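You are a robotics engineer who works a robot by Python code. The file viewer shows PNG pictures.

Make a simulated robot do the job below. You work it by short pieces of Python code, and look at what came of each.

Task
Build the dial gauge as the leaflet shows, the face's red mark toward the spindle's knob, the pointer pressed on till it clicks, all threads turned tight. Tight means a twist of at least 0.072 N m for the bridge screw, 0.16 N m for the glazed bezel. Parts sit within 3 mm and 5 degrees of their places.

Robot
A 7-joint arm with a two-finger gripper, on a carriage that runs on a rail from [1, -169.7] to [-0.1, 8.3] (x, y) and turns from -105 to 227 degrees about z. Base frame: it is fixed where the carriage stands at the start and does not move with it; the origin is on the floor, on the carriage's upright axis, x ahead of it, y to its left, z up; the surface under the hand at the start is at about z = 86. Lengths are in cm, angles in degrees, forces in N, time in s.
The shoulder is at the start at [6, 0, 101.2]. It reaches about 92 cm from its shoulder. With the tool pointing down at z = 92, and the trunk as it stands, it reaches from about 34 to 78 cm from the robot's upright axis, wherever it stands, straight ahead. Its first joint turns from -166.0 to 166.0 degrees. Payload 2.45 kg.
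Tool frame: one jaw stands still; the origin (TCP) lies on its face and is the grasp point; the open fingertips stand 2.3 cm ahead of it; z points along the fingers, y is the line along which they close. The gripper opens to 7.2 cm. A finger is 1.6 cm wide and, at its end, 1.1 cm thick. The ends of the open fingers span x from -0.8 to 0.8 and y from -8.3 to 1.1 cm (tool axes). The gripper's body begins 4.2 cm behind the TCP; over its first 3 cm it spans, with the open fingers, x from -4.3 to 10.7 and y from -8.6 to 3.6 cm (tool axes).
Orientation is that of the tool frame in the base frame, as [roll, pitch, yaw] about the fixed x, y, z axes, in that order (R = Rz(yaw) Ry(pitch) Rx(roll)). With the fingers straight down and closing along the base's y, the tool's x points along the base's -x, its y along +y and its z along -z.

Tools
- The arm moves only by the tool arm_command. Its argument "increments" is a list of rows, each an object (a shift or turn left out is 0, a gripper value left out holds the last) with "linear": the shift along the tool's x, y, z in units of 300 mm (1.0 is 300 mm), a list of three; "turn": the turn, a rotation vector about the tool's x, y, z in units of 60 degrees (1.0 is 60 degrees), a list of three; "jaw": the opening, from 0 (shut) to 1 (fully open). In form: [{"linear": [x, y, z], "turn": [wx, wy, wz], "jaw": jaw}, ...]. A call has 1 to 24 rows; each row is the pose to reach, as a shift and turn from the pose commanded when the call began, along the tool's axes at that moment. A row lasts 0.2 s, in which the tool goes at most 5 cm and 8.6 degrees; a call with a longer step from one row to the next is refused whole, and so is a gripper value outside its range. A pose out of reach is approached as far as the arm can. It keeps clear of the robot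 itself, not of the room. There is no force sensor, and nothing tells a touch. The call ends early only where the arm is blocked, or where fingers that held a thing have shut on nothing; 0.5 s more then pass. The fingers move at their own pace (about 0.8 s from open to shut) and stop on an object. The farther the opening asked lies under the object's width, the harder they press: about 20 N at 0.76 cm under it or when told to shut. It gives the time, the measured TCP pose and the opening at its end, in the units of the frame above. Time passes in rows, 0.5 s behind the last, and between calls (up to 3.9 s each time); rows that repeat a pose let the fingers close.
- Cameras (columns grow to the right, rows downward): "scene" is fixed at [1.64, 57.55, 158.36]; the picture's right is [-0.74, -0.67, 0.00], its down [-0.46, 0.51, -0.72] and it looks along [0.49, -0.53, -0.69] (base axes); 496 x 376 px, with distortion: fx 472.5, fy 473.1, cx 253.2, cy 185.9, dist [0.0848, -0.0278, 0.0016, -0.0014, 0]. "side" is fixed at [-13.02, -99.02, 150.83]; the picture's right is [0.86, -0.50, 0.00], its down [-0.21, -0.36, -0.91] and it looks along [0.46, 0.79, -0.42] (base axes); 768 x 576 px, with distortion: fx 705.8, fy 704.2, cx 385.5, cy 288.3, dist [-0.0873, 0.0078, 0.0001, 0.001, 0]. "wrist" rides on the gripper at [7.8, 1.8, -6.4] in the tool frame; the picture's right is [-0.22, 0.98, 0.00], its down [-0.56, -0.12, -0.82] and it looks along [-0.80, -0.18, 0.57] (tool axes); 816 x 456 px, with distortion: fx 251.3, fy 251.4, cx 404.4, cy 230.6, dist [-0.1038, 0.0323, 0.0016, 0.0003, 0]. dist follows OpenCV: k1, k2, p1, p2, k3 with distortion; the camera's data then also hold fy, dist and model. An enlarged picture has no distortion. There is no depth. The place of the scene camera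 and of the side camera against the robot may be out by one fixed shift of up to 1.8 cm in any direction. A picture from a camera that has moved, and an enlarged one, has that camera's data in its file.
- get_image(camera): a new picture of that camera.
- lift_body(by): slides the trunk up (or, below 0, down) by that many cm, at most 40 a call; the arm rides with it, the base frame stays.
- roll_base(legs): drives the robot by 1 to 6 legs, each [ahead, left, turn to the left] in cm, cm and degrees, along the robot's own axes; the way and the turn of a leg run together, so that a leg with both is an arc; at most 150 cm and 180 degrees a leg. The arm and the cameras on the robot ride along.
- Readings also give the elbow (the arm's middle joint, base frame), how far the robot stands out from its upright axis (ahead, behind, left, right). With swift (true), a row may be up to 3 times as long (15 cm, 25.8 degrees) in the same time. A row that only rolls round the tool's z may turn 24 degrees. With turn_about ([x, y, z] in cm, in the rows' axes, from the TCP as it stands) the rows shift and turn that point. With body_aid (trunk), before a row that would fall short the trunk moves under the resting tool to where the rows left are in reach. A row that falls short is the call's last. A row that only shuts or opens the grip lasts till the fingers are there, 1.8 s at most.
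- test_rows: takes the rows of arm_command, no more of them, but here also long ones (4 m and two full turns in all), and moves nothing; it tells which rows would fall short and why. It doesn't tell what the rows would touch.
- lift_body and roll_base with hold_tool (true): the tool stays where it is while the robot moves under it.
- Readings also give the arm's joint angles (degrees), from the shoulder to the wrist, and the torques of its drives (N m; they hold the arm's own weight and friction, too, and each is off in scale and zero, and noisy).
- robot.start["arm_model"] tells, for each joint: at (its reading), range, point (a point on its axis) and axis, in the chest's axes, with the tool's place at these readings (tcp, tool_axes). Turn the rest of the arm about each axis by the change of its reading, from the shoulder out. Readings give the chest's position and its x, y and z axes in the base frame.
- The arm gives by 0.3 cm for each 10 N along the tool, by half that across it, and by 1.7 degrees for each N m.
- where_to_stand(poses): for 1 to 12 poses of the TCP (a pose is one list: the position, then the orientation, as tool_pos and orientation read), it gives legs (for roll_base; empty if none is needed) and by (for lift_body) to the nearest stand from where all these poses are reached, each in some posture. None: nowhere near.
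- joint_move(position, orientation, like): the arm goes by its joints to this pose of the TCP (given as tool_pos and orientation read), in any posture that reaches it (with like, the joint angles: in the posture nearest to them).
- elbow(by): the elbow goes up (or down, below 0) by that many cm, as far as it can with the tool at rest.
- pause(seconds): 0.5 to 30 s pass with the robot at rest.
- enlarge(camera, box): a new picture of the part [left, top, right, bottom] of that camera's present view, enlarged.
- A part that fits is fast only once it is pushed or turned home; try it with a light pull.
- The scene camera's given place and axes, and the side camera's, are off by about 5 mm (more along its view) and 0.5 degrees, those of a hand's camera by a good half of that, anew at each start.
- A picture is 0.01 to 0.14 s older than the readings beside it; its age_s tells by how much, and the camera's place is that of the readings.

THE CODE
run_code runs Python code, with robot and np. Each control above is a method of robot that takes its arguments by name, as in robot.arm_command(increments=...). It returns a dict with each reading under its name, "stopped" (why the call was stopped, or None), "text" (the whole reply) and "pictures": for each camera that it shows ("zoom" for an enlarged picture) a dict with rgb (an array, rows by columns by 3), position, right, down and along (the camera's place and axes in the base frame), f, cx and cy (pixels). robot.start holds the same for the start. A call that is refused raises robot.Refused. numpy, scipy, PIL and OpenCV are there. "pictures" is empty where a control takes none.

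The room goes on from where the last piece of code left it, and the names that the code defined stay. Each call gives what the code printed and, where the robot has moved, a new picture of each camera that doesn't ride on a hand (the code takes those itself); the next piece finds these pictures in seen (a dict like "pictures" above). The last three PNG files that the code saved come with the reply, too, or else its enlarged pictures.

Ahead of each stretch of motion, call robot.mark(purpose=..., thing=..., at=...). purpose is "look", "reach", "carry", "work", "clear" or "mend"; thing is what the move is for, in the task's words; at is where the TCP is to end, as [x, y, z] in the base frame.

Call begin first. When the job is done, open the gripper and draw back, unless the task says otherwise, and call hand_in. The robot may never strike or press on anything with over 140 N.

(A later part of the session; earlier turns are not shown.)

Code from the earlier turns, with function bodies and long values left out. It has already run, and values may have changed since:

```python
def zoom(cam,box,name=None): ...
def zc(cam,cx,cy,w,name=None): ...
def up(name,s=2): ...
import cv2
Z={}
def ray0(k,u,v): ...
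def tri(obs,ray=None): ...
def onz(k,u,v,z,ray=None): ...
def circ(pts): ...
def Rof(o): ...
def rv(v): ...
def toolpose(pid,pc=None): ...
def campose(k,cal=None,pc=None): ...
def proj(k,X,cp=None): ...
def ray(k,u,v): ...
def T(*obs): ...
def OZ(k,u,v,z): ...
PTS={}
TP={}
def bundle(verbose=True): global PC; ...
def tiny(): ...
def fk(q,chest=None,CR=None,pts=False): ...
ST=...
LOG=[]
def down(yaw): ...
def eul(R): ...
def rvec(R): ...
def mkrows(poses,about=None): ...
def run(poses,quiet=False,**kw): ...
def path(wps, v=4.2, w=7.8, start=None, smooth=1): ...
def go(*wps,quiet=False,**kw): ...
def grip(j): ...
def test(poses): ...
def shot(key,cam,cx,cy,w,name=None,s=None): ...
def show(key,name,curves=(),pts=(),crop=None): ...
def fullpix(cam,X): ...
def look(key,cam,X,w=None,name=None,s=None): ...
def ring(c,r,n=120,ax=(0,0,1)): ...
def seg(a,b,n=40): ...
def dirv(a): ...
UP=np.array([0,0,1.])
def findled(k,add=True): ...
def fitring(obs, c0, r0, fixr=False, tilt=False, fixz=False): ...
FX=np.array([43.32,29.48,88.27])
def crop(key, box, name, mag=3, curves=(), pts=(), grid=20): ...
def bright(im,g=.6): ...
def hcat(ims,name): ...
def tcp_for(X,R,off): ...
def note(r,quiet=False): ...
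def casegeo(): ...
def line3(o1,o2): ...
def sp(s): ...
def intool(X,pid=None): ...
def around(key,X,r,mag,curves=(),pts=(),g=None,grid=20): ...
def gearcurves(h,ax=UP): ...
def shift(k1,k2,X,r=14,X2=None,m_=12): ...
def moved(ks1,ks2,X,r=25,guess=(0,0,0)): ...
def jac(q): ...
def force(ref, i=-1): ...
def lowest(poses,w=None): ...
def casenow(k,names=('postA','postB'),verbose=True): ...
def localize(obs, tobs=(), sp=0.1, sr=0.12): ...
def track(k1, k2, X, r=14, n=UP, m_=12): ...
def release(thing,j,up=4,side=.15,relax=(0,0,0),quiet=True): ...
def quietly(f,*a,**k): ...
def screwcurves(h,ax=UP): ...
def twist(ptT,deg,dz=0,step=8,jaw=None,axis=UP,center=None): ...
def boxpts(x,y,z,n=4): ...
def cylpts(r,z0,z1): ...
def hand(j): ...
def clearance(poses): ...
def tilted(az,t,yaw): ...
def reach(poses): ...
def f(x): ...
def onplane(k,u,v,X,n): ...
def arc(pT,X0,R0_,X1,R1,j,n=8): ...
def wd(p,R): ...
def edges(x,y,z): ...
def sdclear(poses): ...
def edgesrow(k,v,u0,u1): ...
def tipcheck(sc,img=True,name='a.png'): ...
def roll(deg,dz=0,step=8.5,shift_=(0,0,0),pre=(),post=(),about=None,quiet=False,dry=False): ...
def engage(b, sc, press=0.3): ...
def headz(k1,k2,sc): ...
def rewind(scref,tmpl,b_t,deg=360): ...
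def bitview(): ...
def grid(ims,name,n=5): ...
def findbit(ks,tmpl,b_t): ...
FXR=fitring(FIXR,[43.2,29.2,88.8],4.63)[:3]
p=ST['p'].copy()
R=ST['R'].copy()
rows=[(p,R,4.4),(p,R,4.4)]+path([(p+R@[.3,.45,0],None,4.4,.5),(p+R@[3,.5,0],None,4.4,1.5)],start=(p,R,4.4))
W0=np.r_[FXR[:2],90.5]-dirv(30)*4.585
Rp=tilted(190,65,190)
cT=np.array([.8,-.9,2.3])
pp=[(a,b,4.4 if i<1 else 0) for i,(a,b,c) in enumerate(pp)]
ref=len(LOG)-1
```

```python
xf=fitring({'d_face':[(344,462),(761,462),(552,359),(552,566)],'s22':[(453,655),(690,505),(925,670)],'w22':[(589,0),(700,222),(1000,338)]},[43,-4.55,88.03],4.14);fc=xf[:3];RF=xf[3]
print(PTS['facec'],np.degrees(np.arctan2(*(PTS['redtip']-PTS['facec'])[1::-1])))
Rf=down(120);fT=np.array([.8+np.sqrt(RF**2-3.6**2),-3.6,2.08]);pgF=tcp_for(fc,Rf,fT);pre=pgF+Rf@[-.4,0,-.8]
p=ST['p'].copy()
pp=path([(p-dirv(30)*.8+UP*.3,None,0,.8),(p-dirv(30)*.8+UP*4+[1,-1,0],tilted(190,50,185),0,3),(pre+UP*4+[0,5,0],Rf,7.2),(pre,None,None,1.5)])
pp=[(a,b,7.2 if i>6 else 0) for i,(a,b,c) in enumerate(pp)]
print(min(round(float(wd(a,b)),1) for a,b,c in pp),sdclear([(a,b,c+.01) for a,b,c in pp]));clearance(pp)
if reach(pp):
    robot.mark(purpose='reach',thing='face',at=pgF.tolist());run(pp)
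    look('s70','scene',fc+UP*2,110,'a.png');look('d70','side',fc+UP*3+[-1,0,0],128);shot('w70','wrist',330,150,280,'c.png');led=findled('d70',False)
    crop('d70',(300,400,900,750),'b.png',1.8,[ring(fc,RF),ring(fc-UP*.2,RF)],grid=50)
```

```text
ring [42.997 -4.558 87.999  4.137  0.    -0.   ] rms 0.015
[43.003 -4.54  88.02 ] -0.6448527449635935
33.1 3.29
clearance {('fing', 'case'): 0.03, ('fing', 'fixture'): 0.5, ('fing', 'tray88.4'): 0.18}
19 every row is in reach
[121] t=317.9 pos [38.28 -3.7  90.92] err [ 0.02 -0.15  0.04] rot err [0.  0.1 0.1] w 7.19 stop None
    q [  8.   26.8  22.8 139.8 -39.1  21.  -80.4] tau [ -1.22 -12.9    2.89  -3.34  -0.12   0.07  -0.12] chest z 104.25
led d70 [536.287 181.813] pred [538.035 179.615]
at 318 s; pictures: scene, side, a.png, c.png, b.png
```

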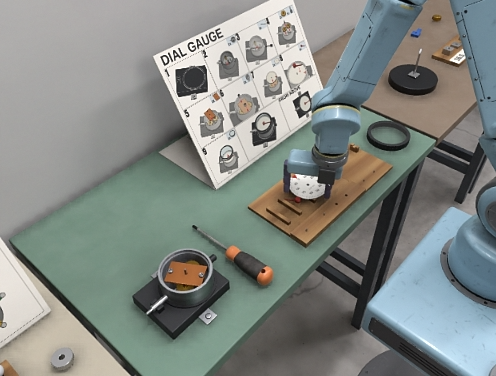

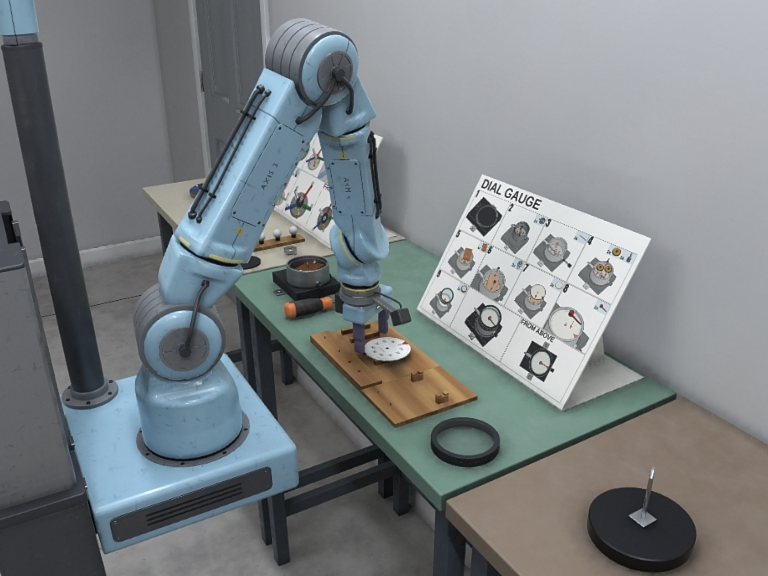

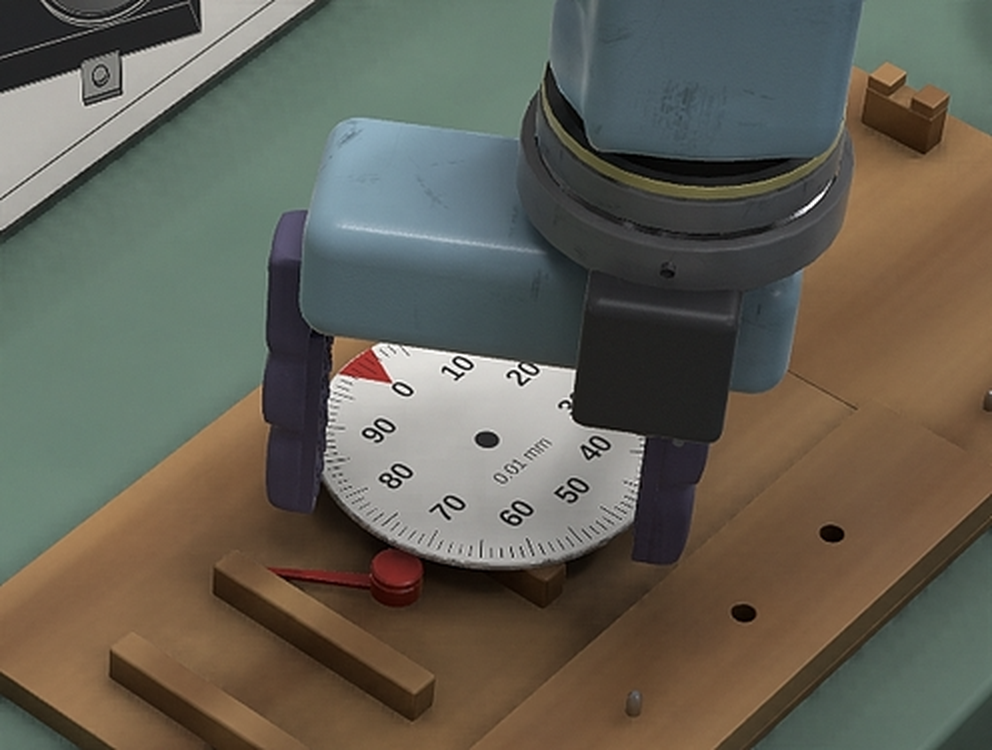

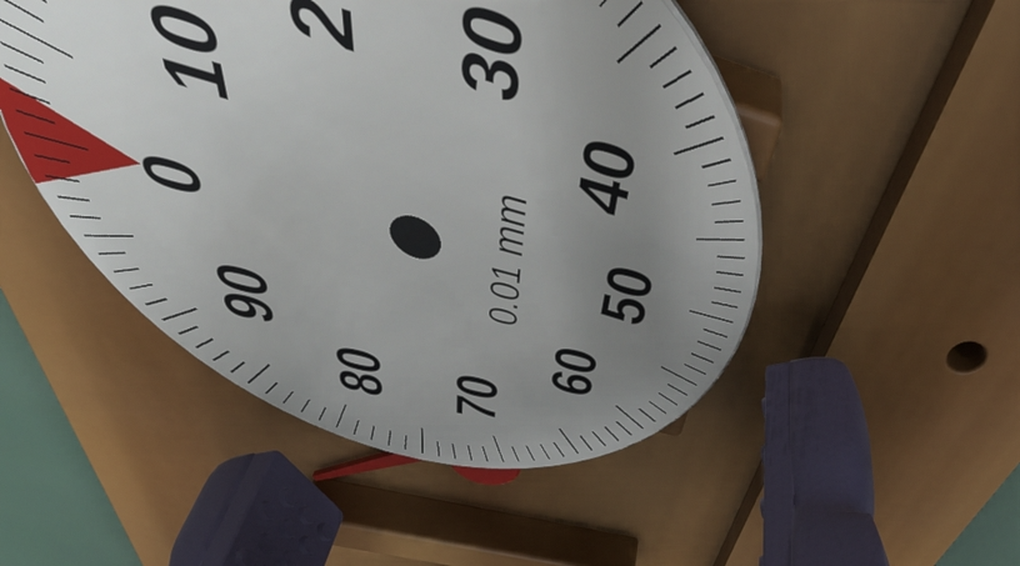

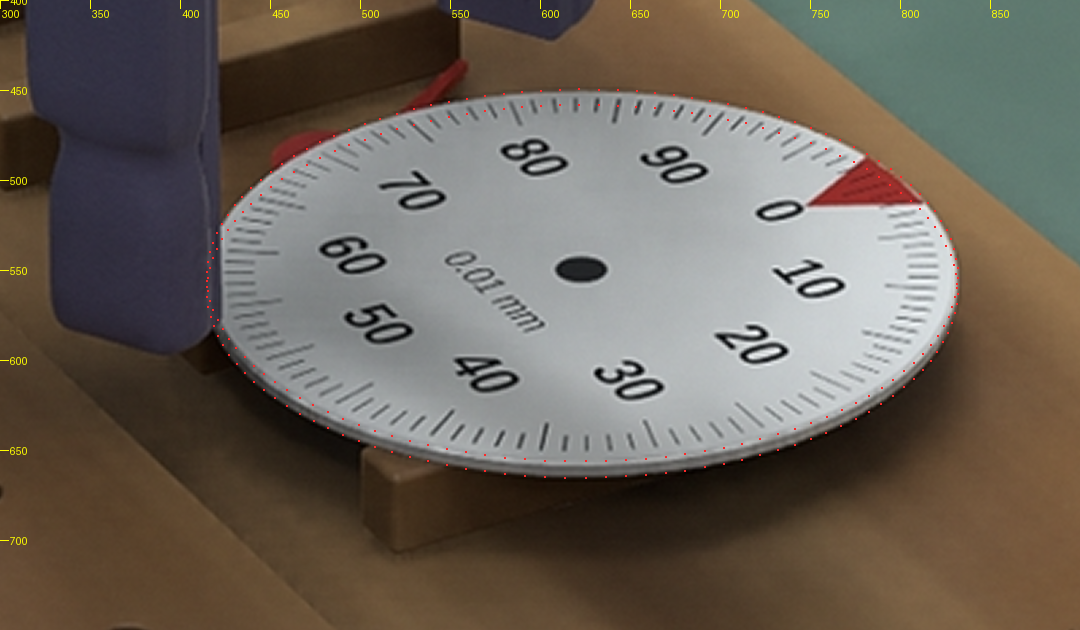

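```python
fc=PTS['facec'].copy();rt=PTS['redtip'].copy()
localize([('w70',fc,415,237),('w70',rt,140,163),('w70',PTS['hole1'],967,357)],[('d70',TP['led'],*led),('s70',TP['f-'],632,560),('s70',TP['m-'],314,513)]);print(intool(fc))
ref=len(LOG)-1;R=ST['R'];fT=np.array([.8+np.sqrt(RF**2-3.6**2)-.06,-3.6,2.02]);pg=ST['p']+R@(intool(fc)-fT)
go((pg+R@[-.35,0,0],None,None,.35),(pg,None,None,.15));print(force(ref))
def facepose(kw,z=None,ref='w70'):
    # centre dot and red tip of the face in the tool frame, at a given tool z
    im=Z[kw]['rgb'].astype(int);s=Z[kw]['s'];pc,Rc=toolpose(Z[kw]['pid'])
    white=cv2.morphologyEx(((im.min(2)>95)&(np.ptp(im,axis=2)<25)).astype(np.uint8),cv2.MORPH_CLOSE,np.ones((55,55)))
    dark=cv2.morphologyEx(((im.max(2)<75)&(white>0)).astype(np.uint8),cv2.MORPH_OPEN,np.ones((15,15)));n,l,stt,cen=cv2.connectedComponentsWithStats(dark)
    g=(proj(kw,pc+Rc@fT)+.5)/s-.5;i=1+np.linalg.norm(cen[1:]-g,axis=1).argmin();uv=(cen[i]+.5)*s-.5
    return uv.round(1),intool(onplane(kw,*uv,pc+Rc@[0,0,z or fT[2]],Rc[:,2]),Z[kw]['pid'])
shot('w71','wrist',330,150,280);print(facepose('w71'),fT);look('d71','side',fc+UP*3+[-1,0,0],128);led=findled('d71',False)
grip(6.5)
shot('w72','wrist',330,150,280,'c.png');print(facepose('w72'));look('d72','side',fc+UP*3+[-1,0,0],128)
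crop('d72',(300,400,900,750),'b.png',1.8,[ring(fc,RF)],grid=50)
```

```text
loc [-0.028  0.012 -0.045  0.017 -0.034  0.062] res [ 0.2  0.2  0.4  0.3 -1.2 -0.7  0.  -0.  -0.3  1.  -0.9 -0. ] vs cmd [-0.009 -0.135 -0.004]
[ 3.129 -3.683  2.846]
[122] t=319.3 pos [38.63 -3.91 90.14] err [ 0.12 -0.09  0.09] rot err [-0.  0.  0.] w 7.19 stop None
    q [  6.9  28.1  21.  139.6 -40.2  19.6 -79.2] tau [ -0.5  -12.36   3.44  -3.37  -0.06   0.14  -0.17] chest z 104.25
[ 0.1 -0.2  0.5]
(array([419.3, 298.2]), array([ 2.852, -3.575,  2.02 ])) [ 2.778 -3.6    2.02 ]
led d71 [555.654 219.642] pred [558.922 216.129]
[123] t=319.9 pos [38.64 -3.89 90.14] err [ 0.13 -0.07  0.09] rot err [0.1 0.1 0.2] w 6.88 stop None
    q [  6.9  28.1  21.  139.6 -40.2  19.5 -79.2] tau [ -0.89 -13.15   2.84  -3.04  -0.12   0.07  -0.1 ] chest z 104.25
(array([422.1, 280.5]), array([ 3.06, -3.41,  2.02]))
at 320 s; pictures: scene, side, c.png, b.png
```

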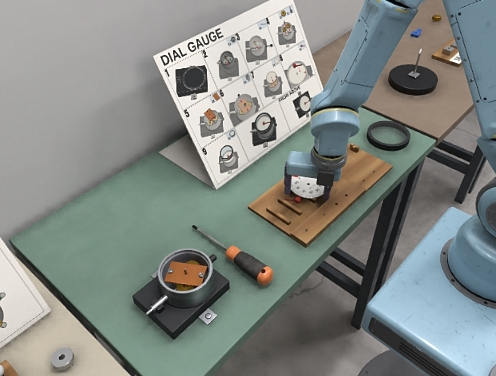

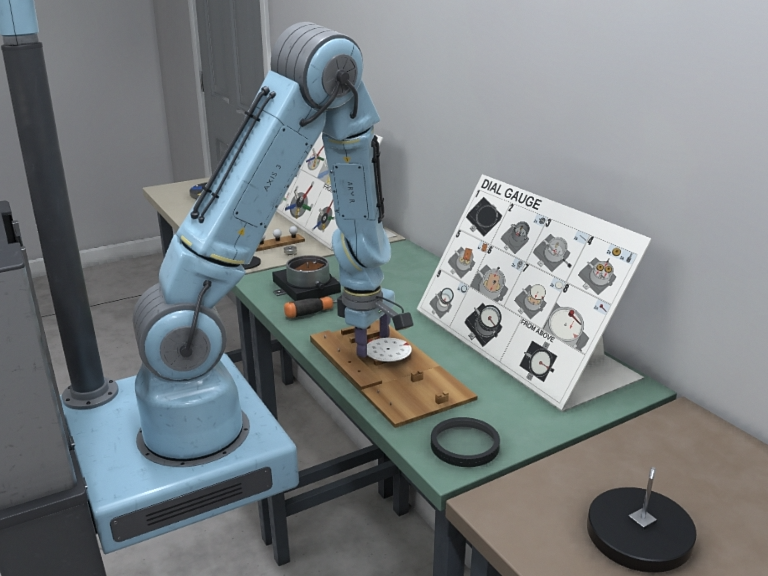

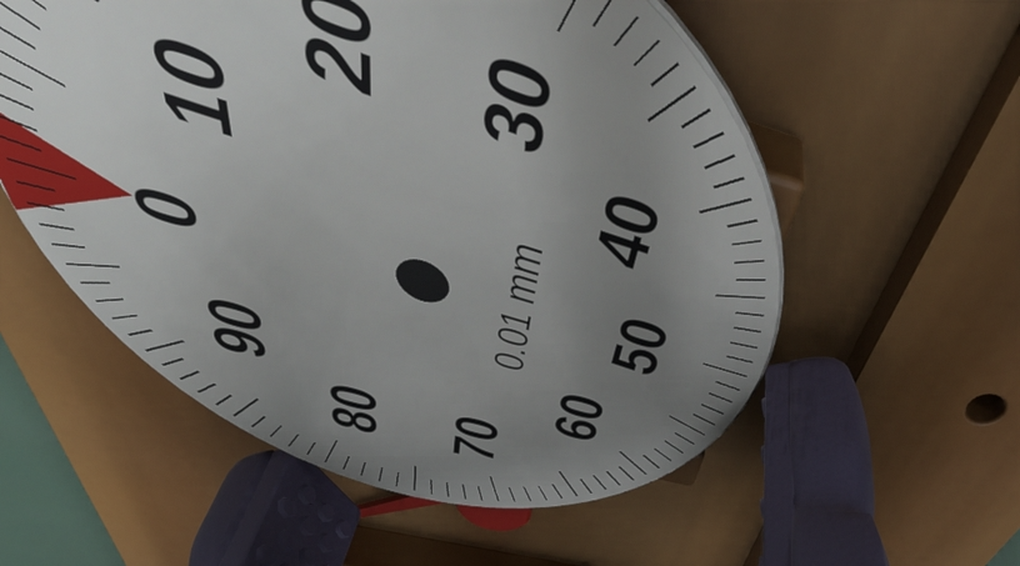

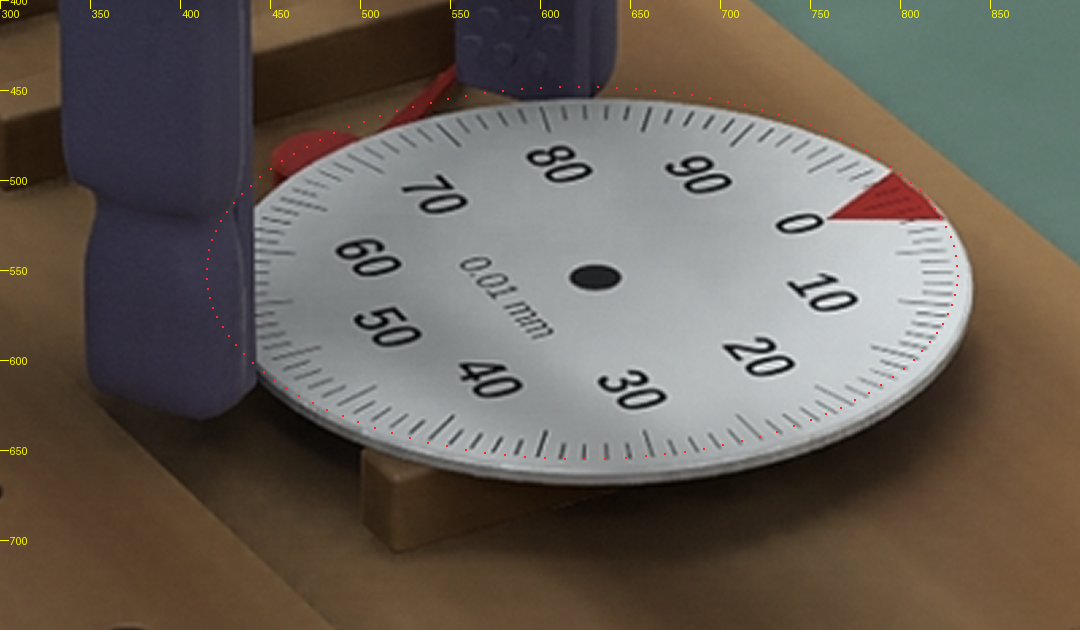

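```python
import inspect
print(fc,rt,fT,FX,FXR,RF,TP)
shot('w73f','wrist',408,228,816,'a.png')
look('s73','scene',fc,110,'b.png')
look('d73','side',fc,160,'c.png')
```

```text
[43.003 -4.54  88.02 ] [45.867 -4.572 88.007] [ 2.778 -3.6    2.02 ] [43.32 29.48 88.27] [43.299 29.505 88.667] 4.137048951737723 {'led': array([ 2.256, -1.831, -5.839]), 'f+': array([0.75 , 0.078, 2.299]), 'f-': array([-0.774,  0.092,  2.313]), 'm+': array([ 0.772, -7.252,  2.291]), 'm-': array([-0.736, -7.251,  2.292]), 'm+a': array([ 0.759, -1.96 ,  2.275]), 'm-a': array([-0.736, -1.961,  2.306])}
at 320 s; pictures: a.png, b.png, c.png
```

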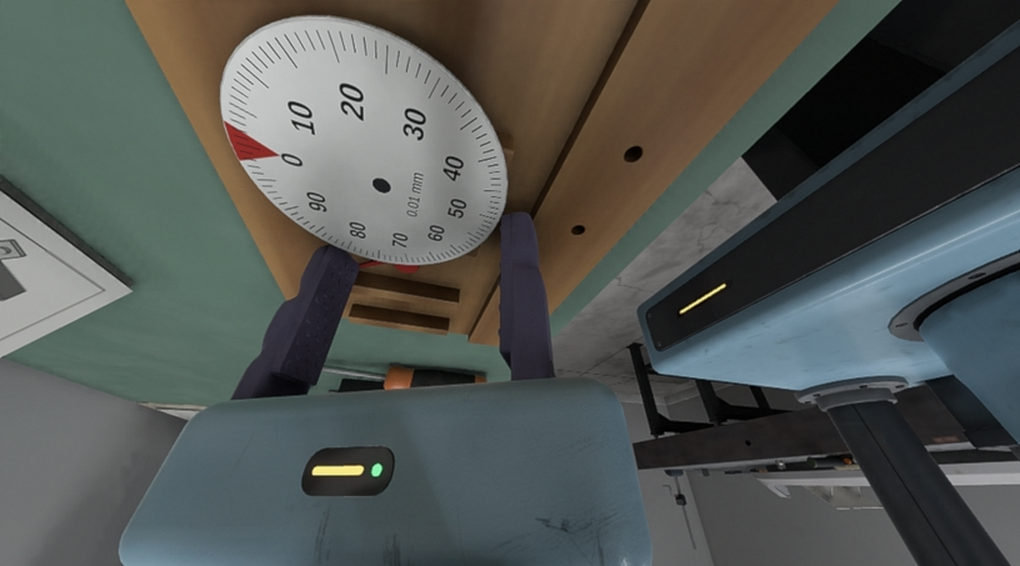

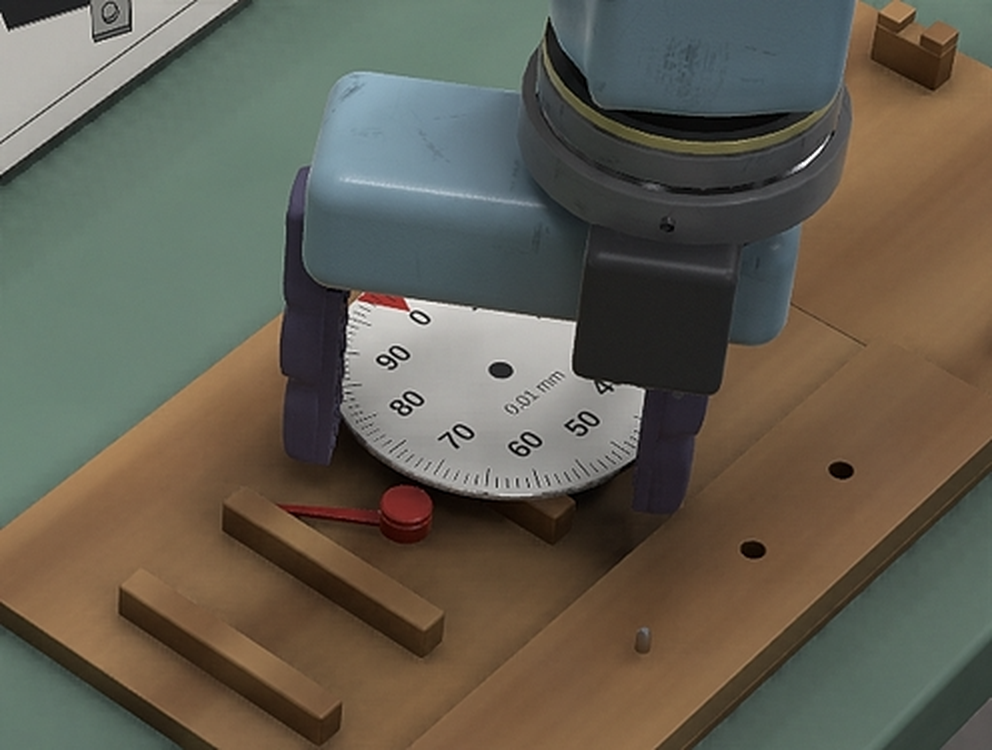

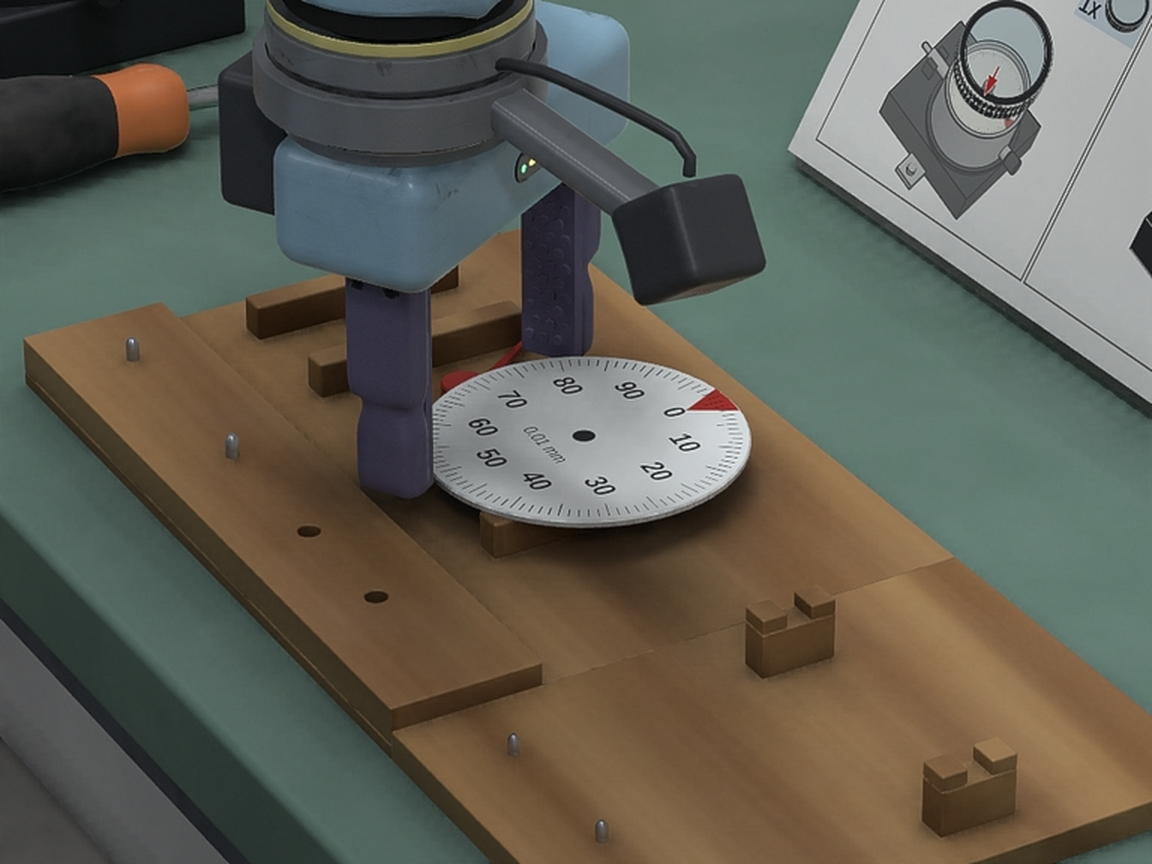

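```python
fT=np.array([3.06,-3.41,2.03])
Rp=down(31);pp=tcp_for([43.32,29.53,92.5],Rp,fT);print(pp)
robot.mark(purpose='carry',thing='face',at=pp.tolist())
go((ST['p']+UP*.5,None,None,.3),(ST['p']+UP*1.5,None,None,.6))
shot('w74','wrist',330,150,280,'a.png');print(facepose('w74'))
look('s74','scene',fc+UP,110,'b.png')
look('d74','side',fc+UP,128,'c.png')
```

```text
[44.187 34.029 94.53 ]
[124] t=321.3 pos [38.51 -3.93 91.6 ] err [ 0.   -0.11  0.05] rot err [0.1 0.1 0.2] w 6.88 stop None
    q [ 10.   26.1  24.6 139.2 -38.3  22.9 -82.6] tau [ -0.52 -12.68   3.7   -3.74  -0.01   0.12  -0.2 ] chest z 104.25
(array([422.4, 280.3]), array([ 3.056, -3.411,  2.03 ]))
at 321 s; pictures: scene, side, a.png, b.png, c.png
```

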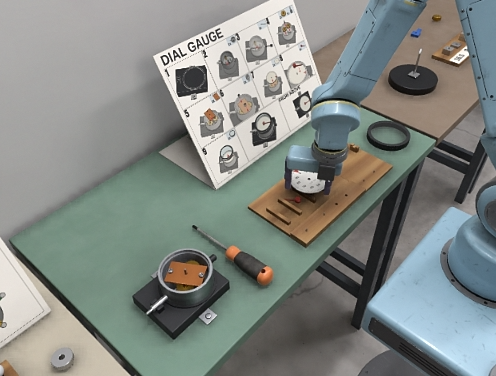

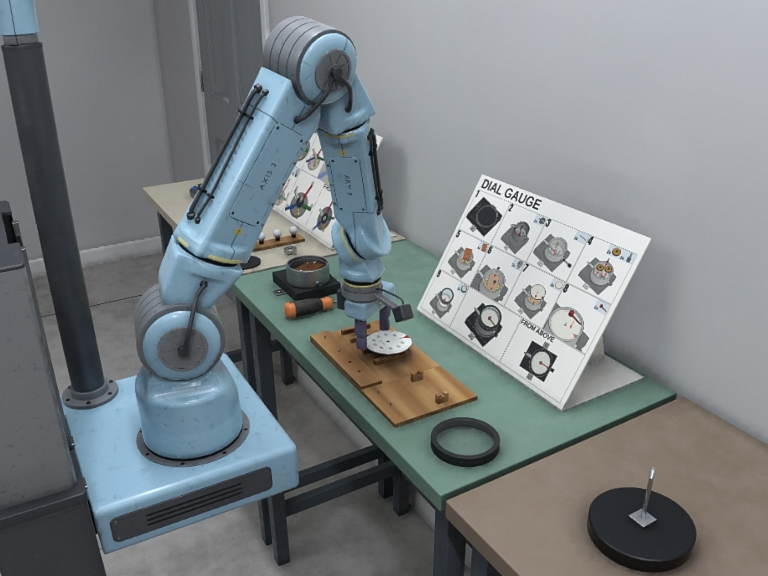

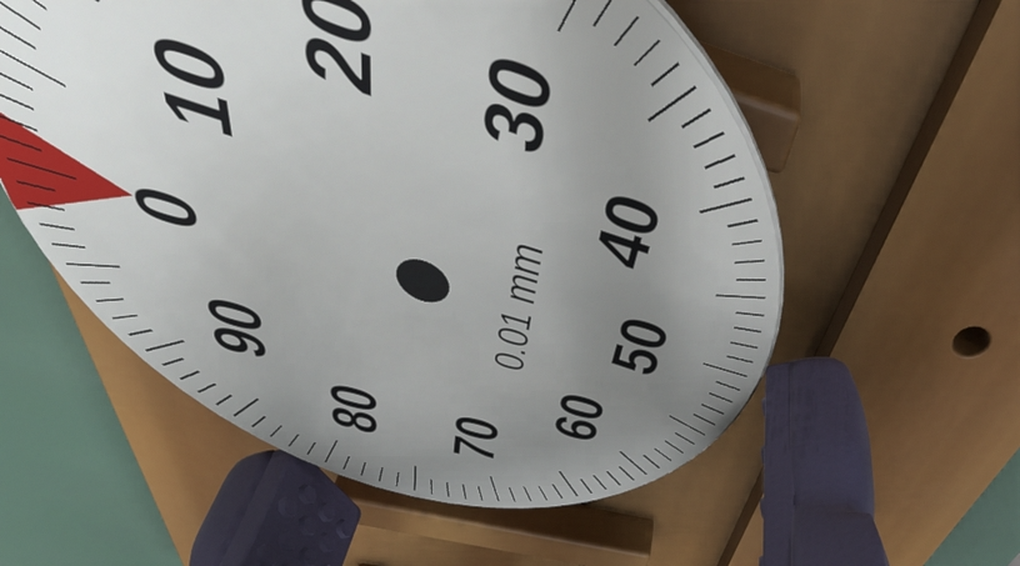

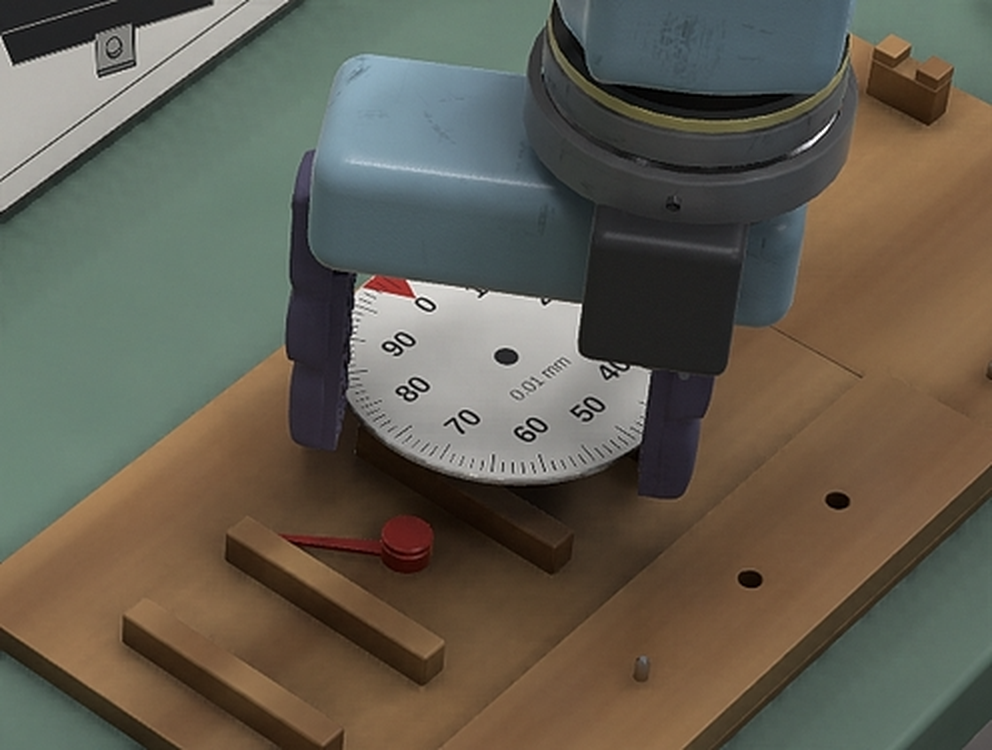

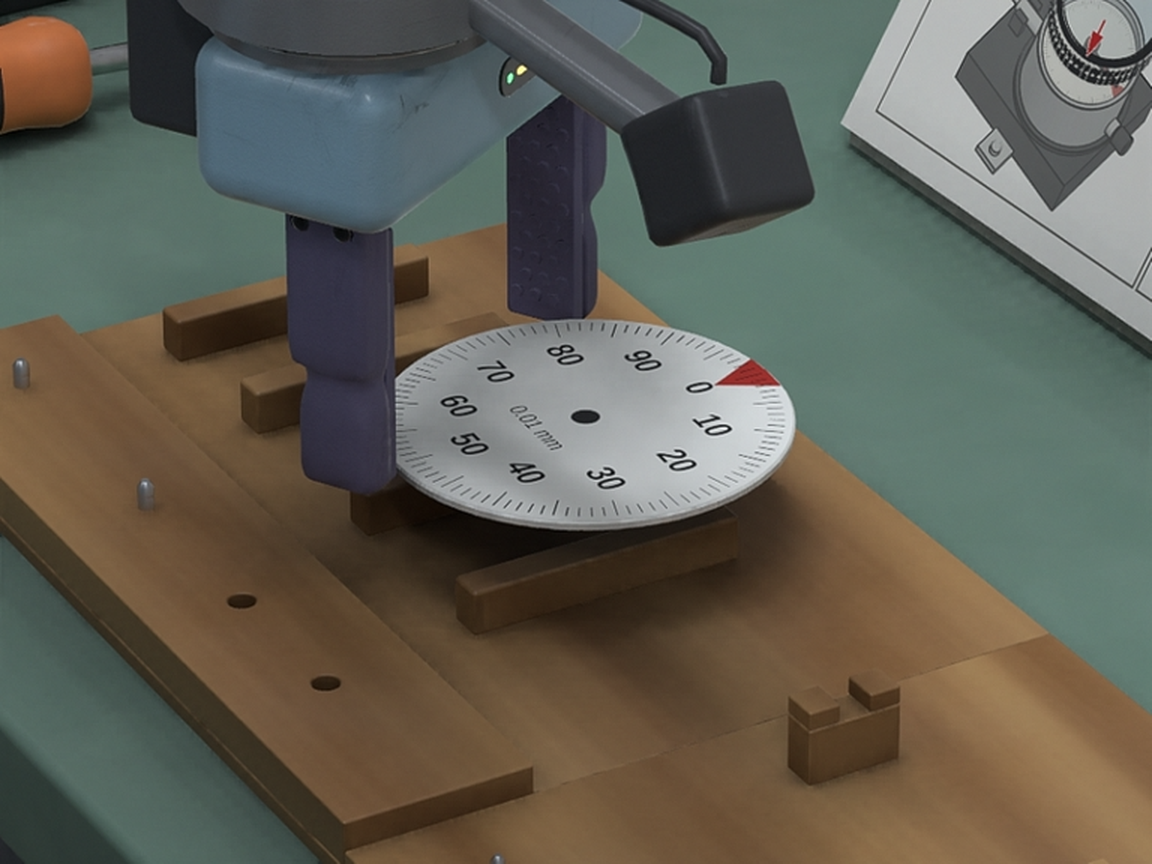

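```python
pc,Rc=toolpose(124)
rT=intool(onplane('w74',132,194.5,pc+Rc@[0,0,2.03],Rc[:,2]));print(rT)
d=down(0)@(rT-fT);print('az at yaw0',np.degrees(np.arctan2(d[1],d[0])))
c,e=T(('s74',506,356),('d74',585,417));r_,e2=T(('s74',416,297),('d74',715,384));print(c,e,r_,e2,np.degrees(np.arctan2(*(r_-c)[[1,0]])),intool(c),intool(r_))
look('s74c','scene',FX+UP*2.5,82);look('d74c','side',FX+UP*3,128)
cc=np.array([43.32,29.53,92.13])
show('s74c','a.png',[ring(cc,4.585),ring(cc,4.2)],[[43.33,29.5,92.27]])
show('d74c','b.png',[ring(cc,4.585),ring(cc,4.2)],[[43.33,29.5,92.27]])
```

```text
[ 4.639 -5.776  2.03 ]
az at yaw0 -123.71794307219406
[43.025 -4.793 89.493] [0.008, 0.008] [45.9   -4.992 89.518] [0.006, 0.006] -3.969689292572642 [ 3.021 -3.468  2.102] [ 4.639 -5.852  2.074]
at 321 s; pictures: a.png, b.png
```

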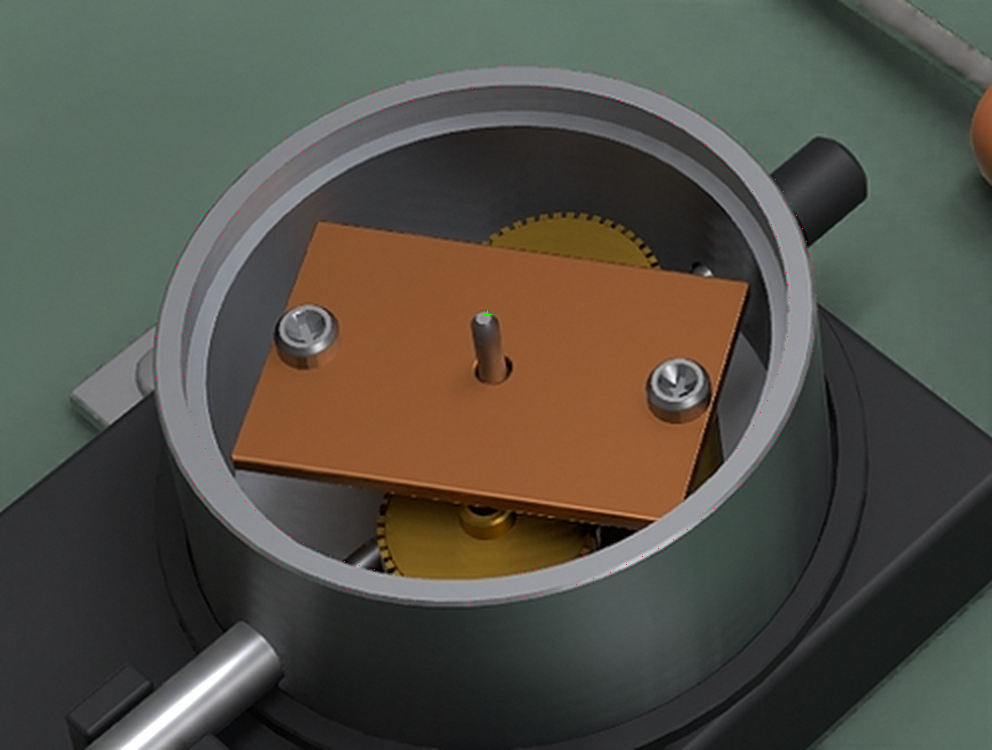

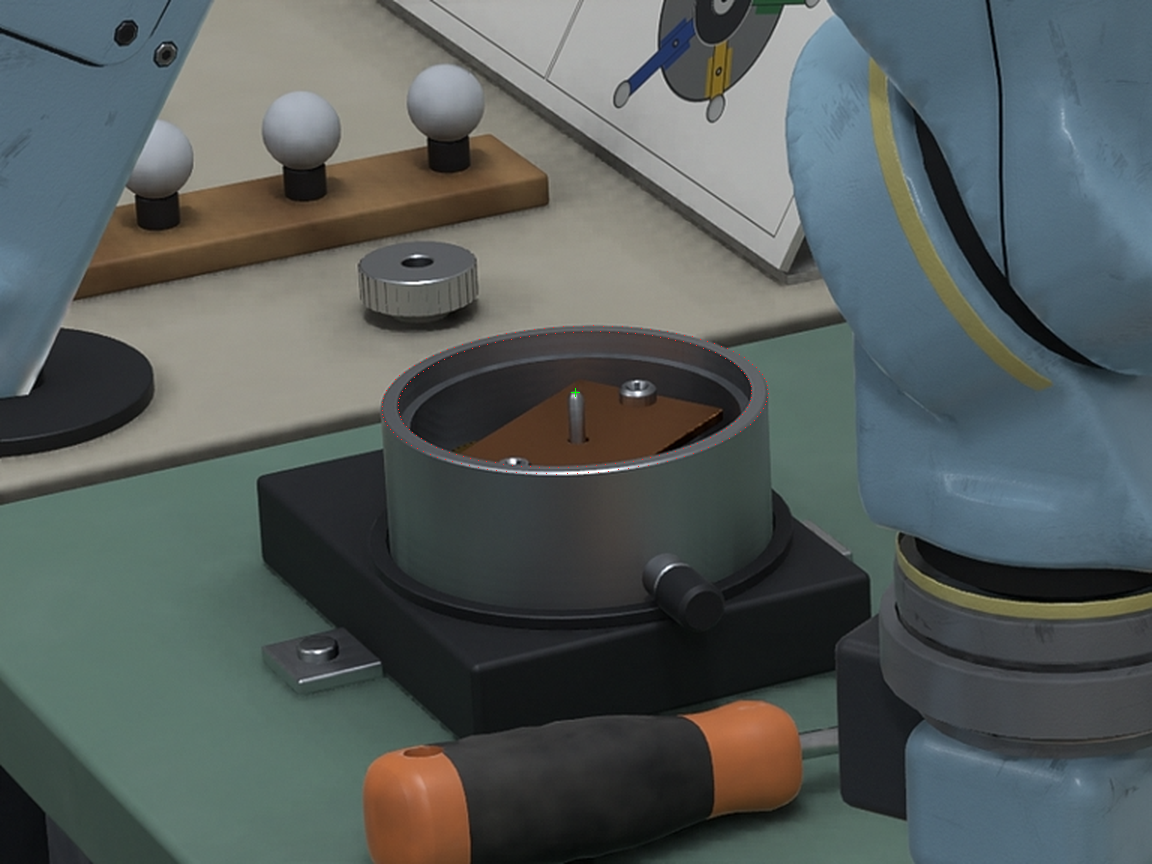

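```python
print(OZ('d74c',704,611,89.3))
look('s74s','scene',[43.3,31,89.3],130)
ax=lambda a:seg(np.array([43.32,29.53,89.3])+dirv(a)*7,np.array([43.32,29.53,89.3])-dirv(a)*12)
show('s74s','a.png',[ax(270)])
crop('d74c',(600,520,760,660),'b.png',5,[ax(270),ring([43.32,22.9,89.3],.55,60,(0,1,0))])
```

```text
[43.255 22.547 89.3  ]
at 321 s; pictures: a.png, b.png
```

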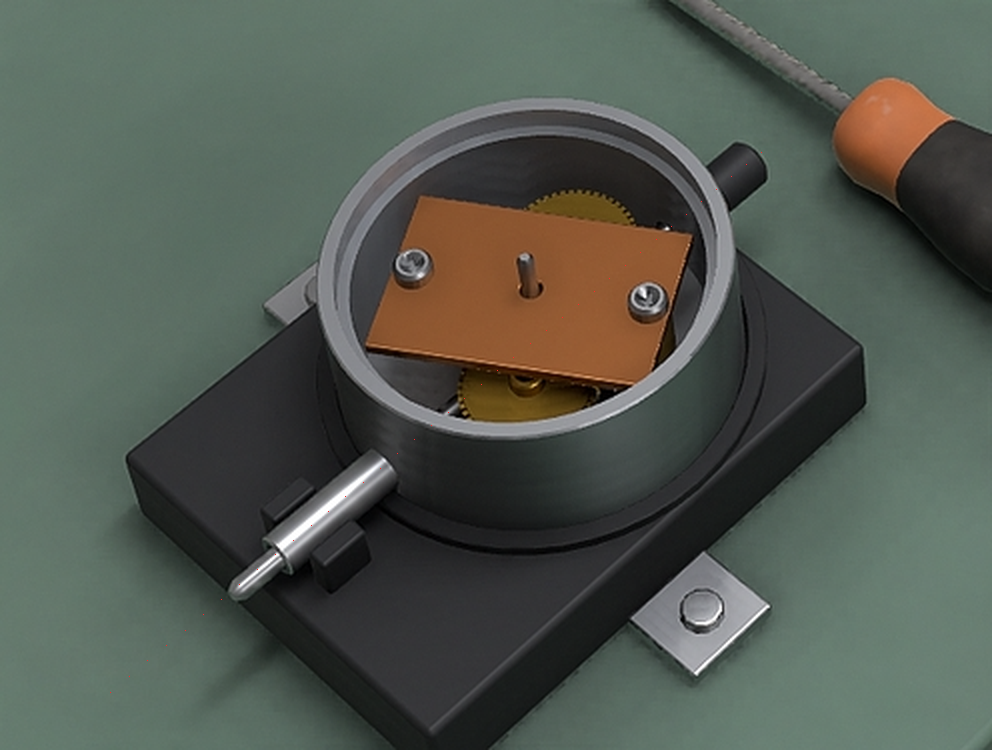

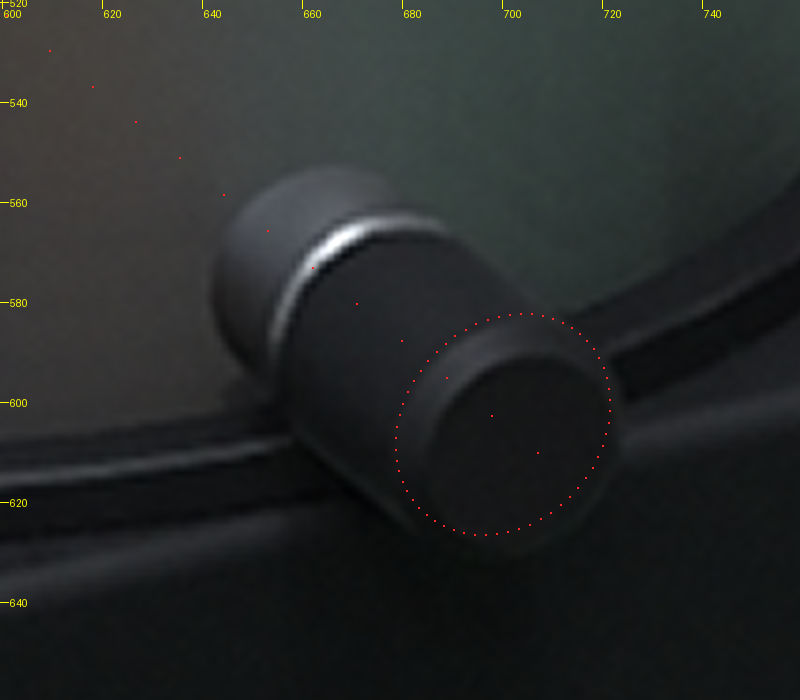

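```python
fT=np.array([3.03,-3.43,2.06])
Rp=down(33.4);pp=tcp_for([43.33,29.52,93.1],Rp,fT);print(pp)
p0=ST['p']
rows=path([(p0+[.3,2,4.5],down(114),None,2.5),(pp+[-.2,-1.5,1.6],Rp,None,3.5),(pp,Rp,None,1.0)])
clearance(rows)
if reach(rows): run(rows)
shot('w75','wrist',330,150,280);print(facepose('w75'))
shot('w75f','wrist',300,130,480,'a.png')
look('s75','scene',FX+UP*2.5,82,'b.png');look('d75','side',FX+UP*3,128,'c.png')
```

```text
[43.971 34.051 95.16 ]
clearance {('fing', 'tray88.4'): 1.98, ('fing', 'case'): 0.73}
16 every row is in reach
[125] t=325.0 pos [44.03 33.95 95.11] err [ 0.06 -0.1  -0.05] rot err [ 0.1 -0.2 -0. ] w 6.88 stop None
    q [-43.7  43.7   9.1  86.5 -23.9  58.9   6.1] tau [ -1.36 -21.46   2.44  -6.64  -0.11   0.19  -0.08] chest z 104.25
(array([422.5, 280.1]), array([ 3.041, -3.428,  2.06 ]))
at 325 s; pictures: scene, side, a.png, b.png, c.png
```

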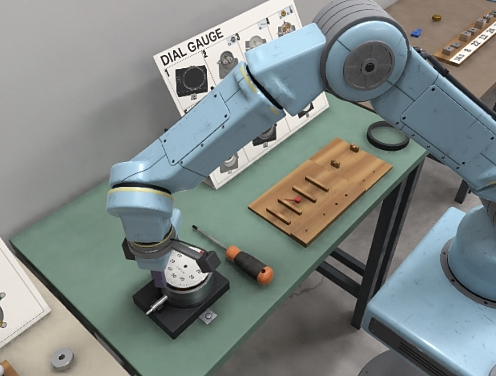

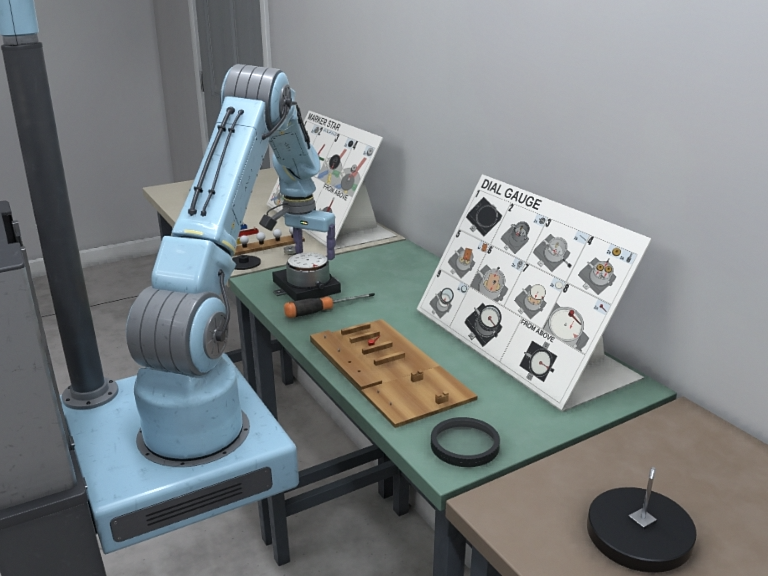

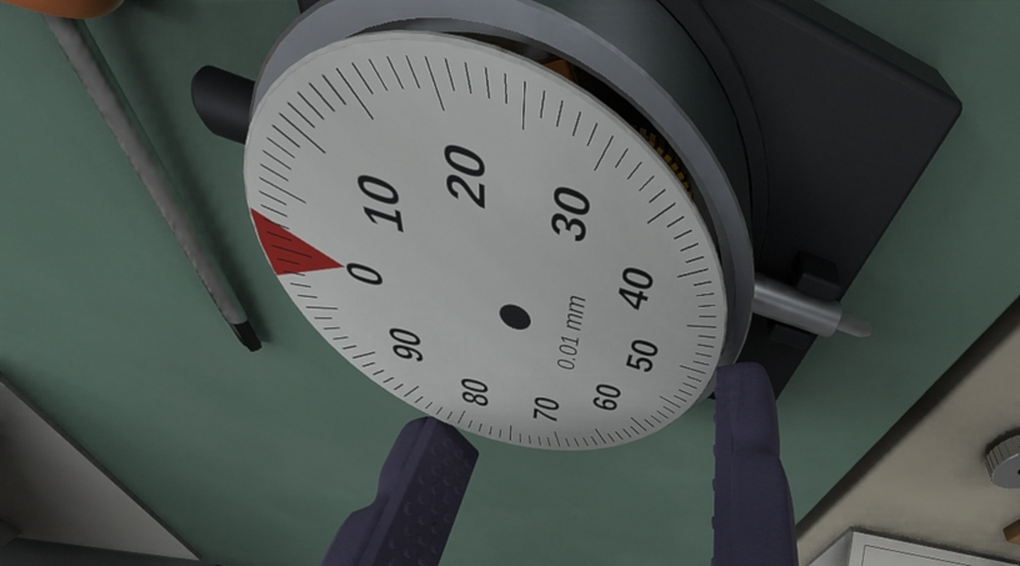

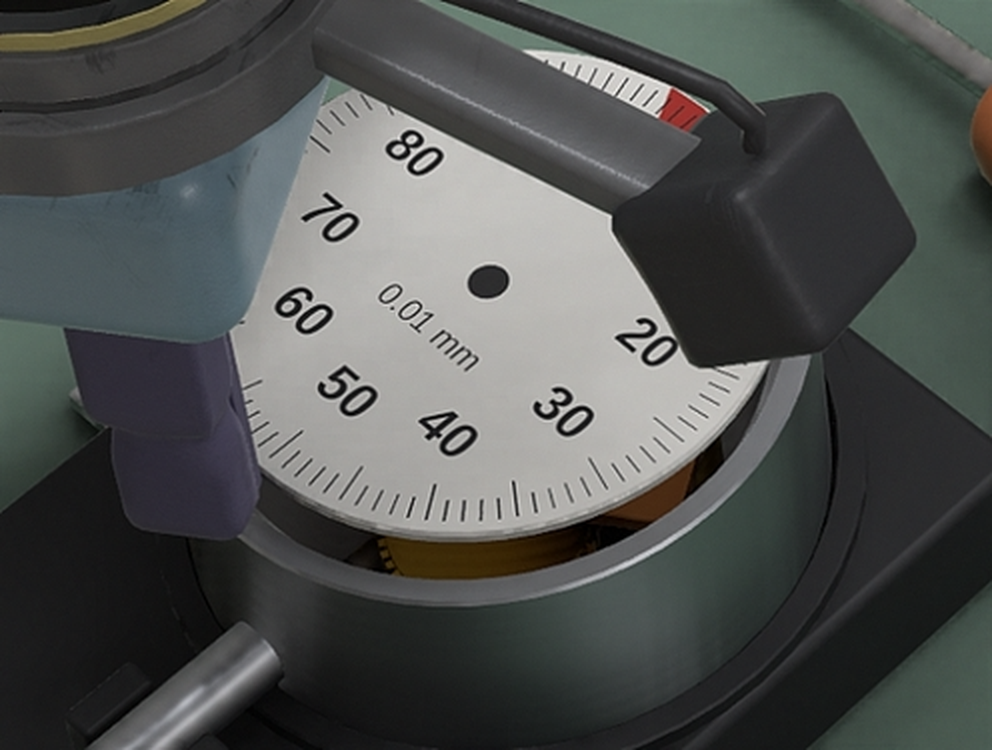

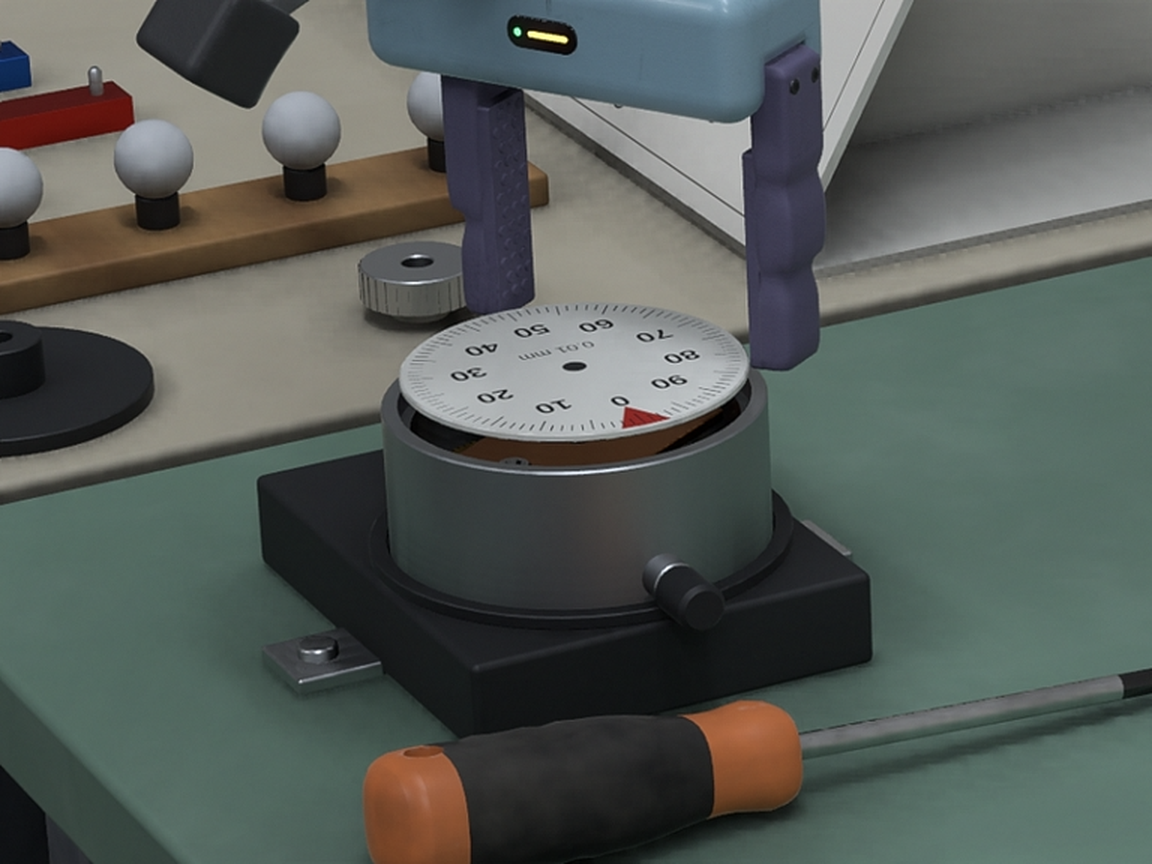

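```python
from scipy.ndimage import map_coordinates,gaussian_filter
def edgepts(k,c,r,angs,dr=.15,sign=0,sig=.7):
    z=Z[k];g=gaussian_filter(z['rgb'].astype(float),(sig,sig,0));out=[]
    for a in angs:
        t=np.linspace(-dr,dr,61);X=np.array(c)+(r+t)[:,None]*dirv(a);uv=proj(k,X);q=(uv+.5)/z['s']-.5
        pr=np.stack([map_coordinates(g[...,i],[q[:,1],q[:,0]],order=3) for i in range(3)],1);d=np.gradient(pr,axis=0)
        m=np.linalg.norm(d,axis=1) if sign==0 else sign*d.sum(1);i=m.argmax()
        if 2<i<58: out.append(tuple(uv[i]))
    return out
def dot(k,u,v,h=32):
    z=Z[k];s=z['s'];u0,v0=int(u/s),int(v/s);h=int(h/s);a=z['rgb'][v0-h:v0+h+1,u0-h:u0+h+1].astype(float).mean(2);lo=a[h,h];hi=np.percentile(a,80)
    n,l=cv2.connectedComponents((a<(lo+hi)/2).astype(np.uint8));m=cv2.dilate((l==l[h,h]).astype(np.uint8),np.ones((3,3)))*np.clip((hi-a)/(hi-lo),0,1)
    yy,xx=np.mgrid[-h:h+1,-h:h+1];return (k,*((np.array([u0+(m*xx).sum()/m.sum(),v0+(m*yy).sum()/m.sum()])+.5)*s-.5))
print(T(dot('s75',488,281),dot('d75',574,366,20)))
print('pinion',T(('s74c',484.5,318),('d74c',575.5,393)))
o={'s74c':edgepts('s74c',cc,4.585,range(0,360,10)),'d74c':edgepts('d74c',cc,4.585,range(0,360,10))};x1=fitring(o,cc,4.585)
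o={'s74c':edgepts('s74c',cc,4.2,range(0,360,10),sign=1),'d74c':edgepts('d74c',cc,4.2,range(0,360,10),sign=1)};x2=fitring(o,cc,4.2)
c,_=T(dot('s75',488,281),dot('d75',574,366,20));r_=OZ('d75',627,405,c[2]);print(np.degrees(np.arctan2(*(r_-c)[[1,0]])))
tiny()
```

```text
(array([43.293, 29.421, 92.993]), [0.004, 0.004])
pinion (array([43.344, 29.545, 92.239]), [0.01, 0.01])
ring [43.319 29.56  92.118  4.577 -0.    -0.   ] rms 0.026
ring [43.318 29.552 92.162  4.203 -0.     0.   ] rms 0.018
-88.56222734858615
at 325 s; pictures: t.png
```

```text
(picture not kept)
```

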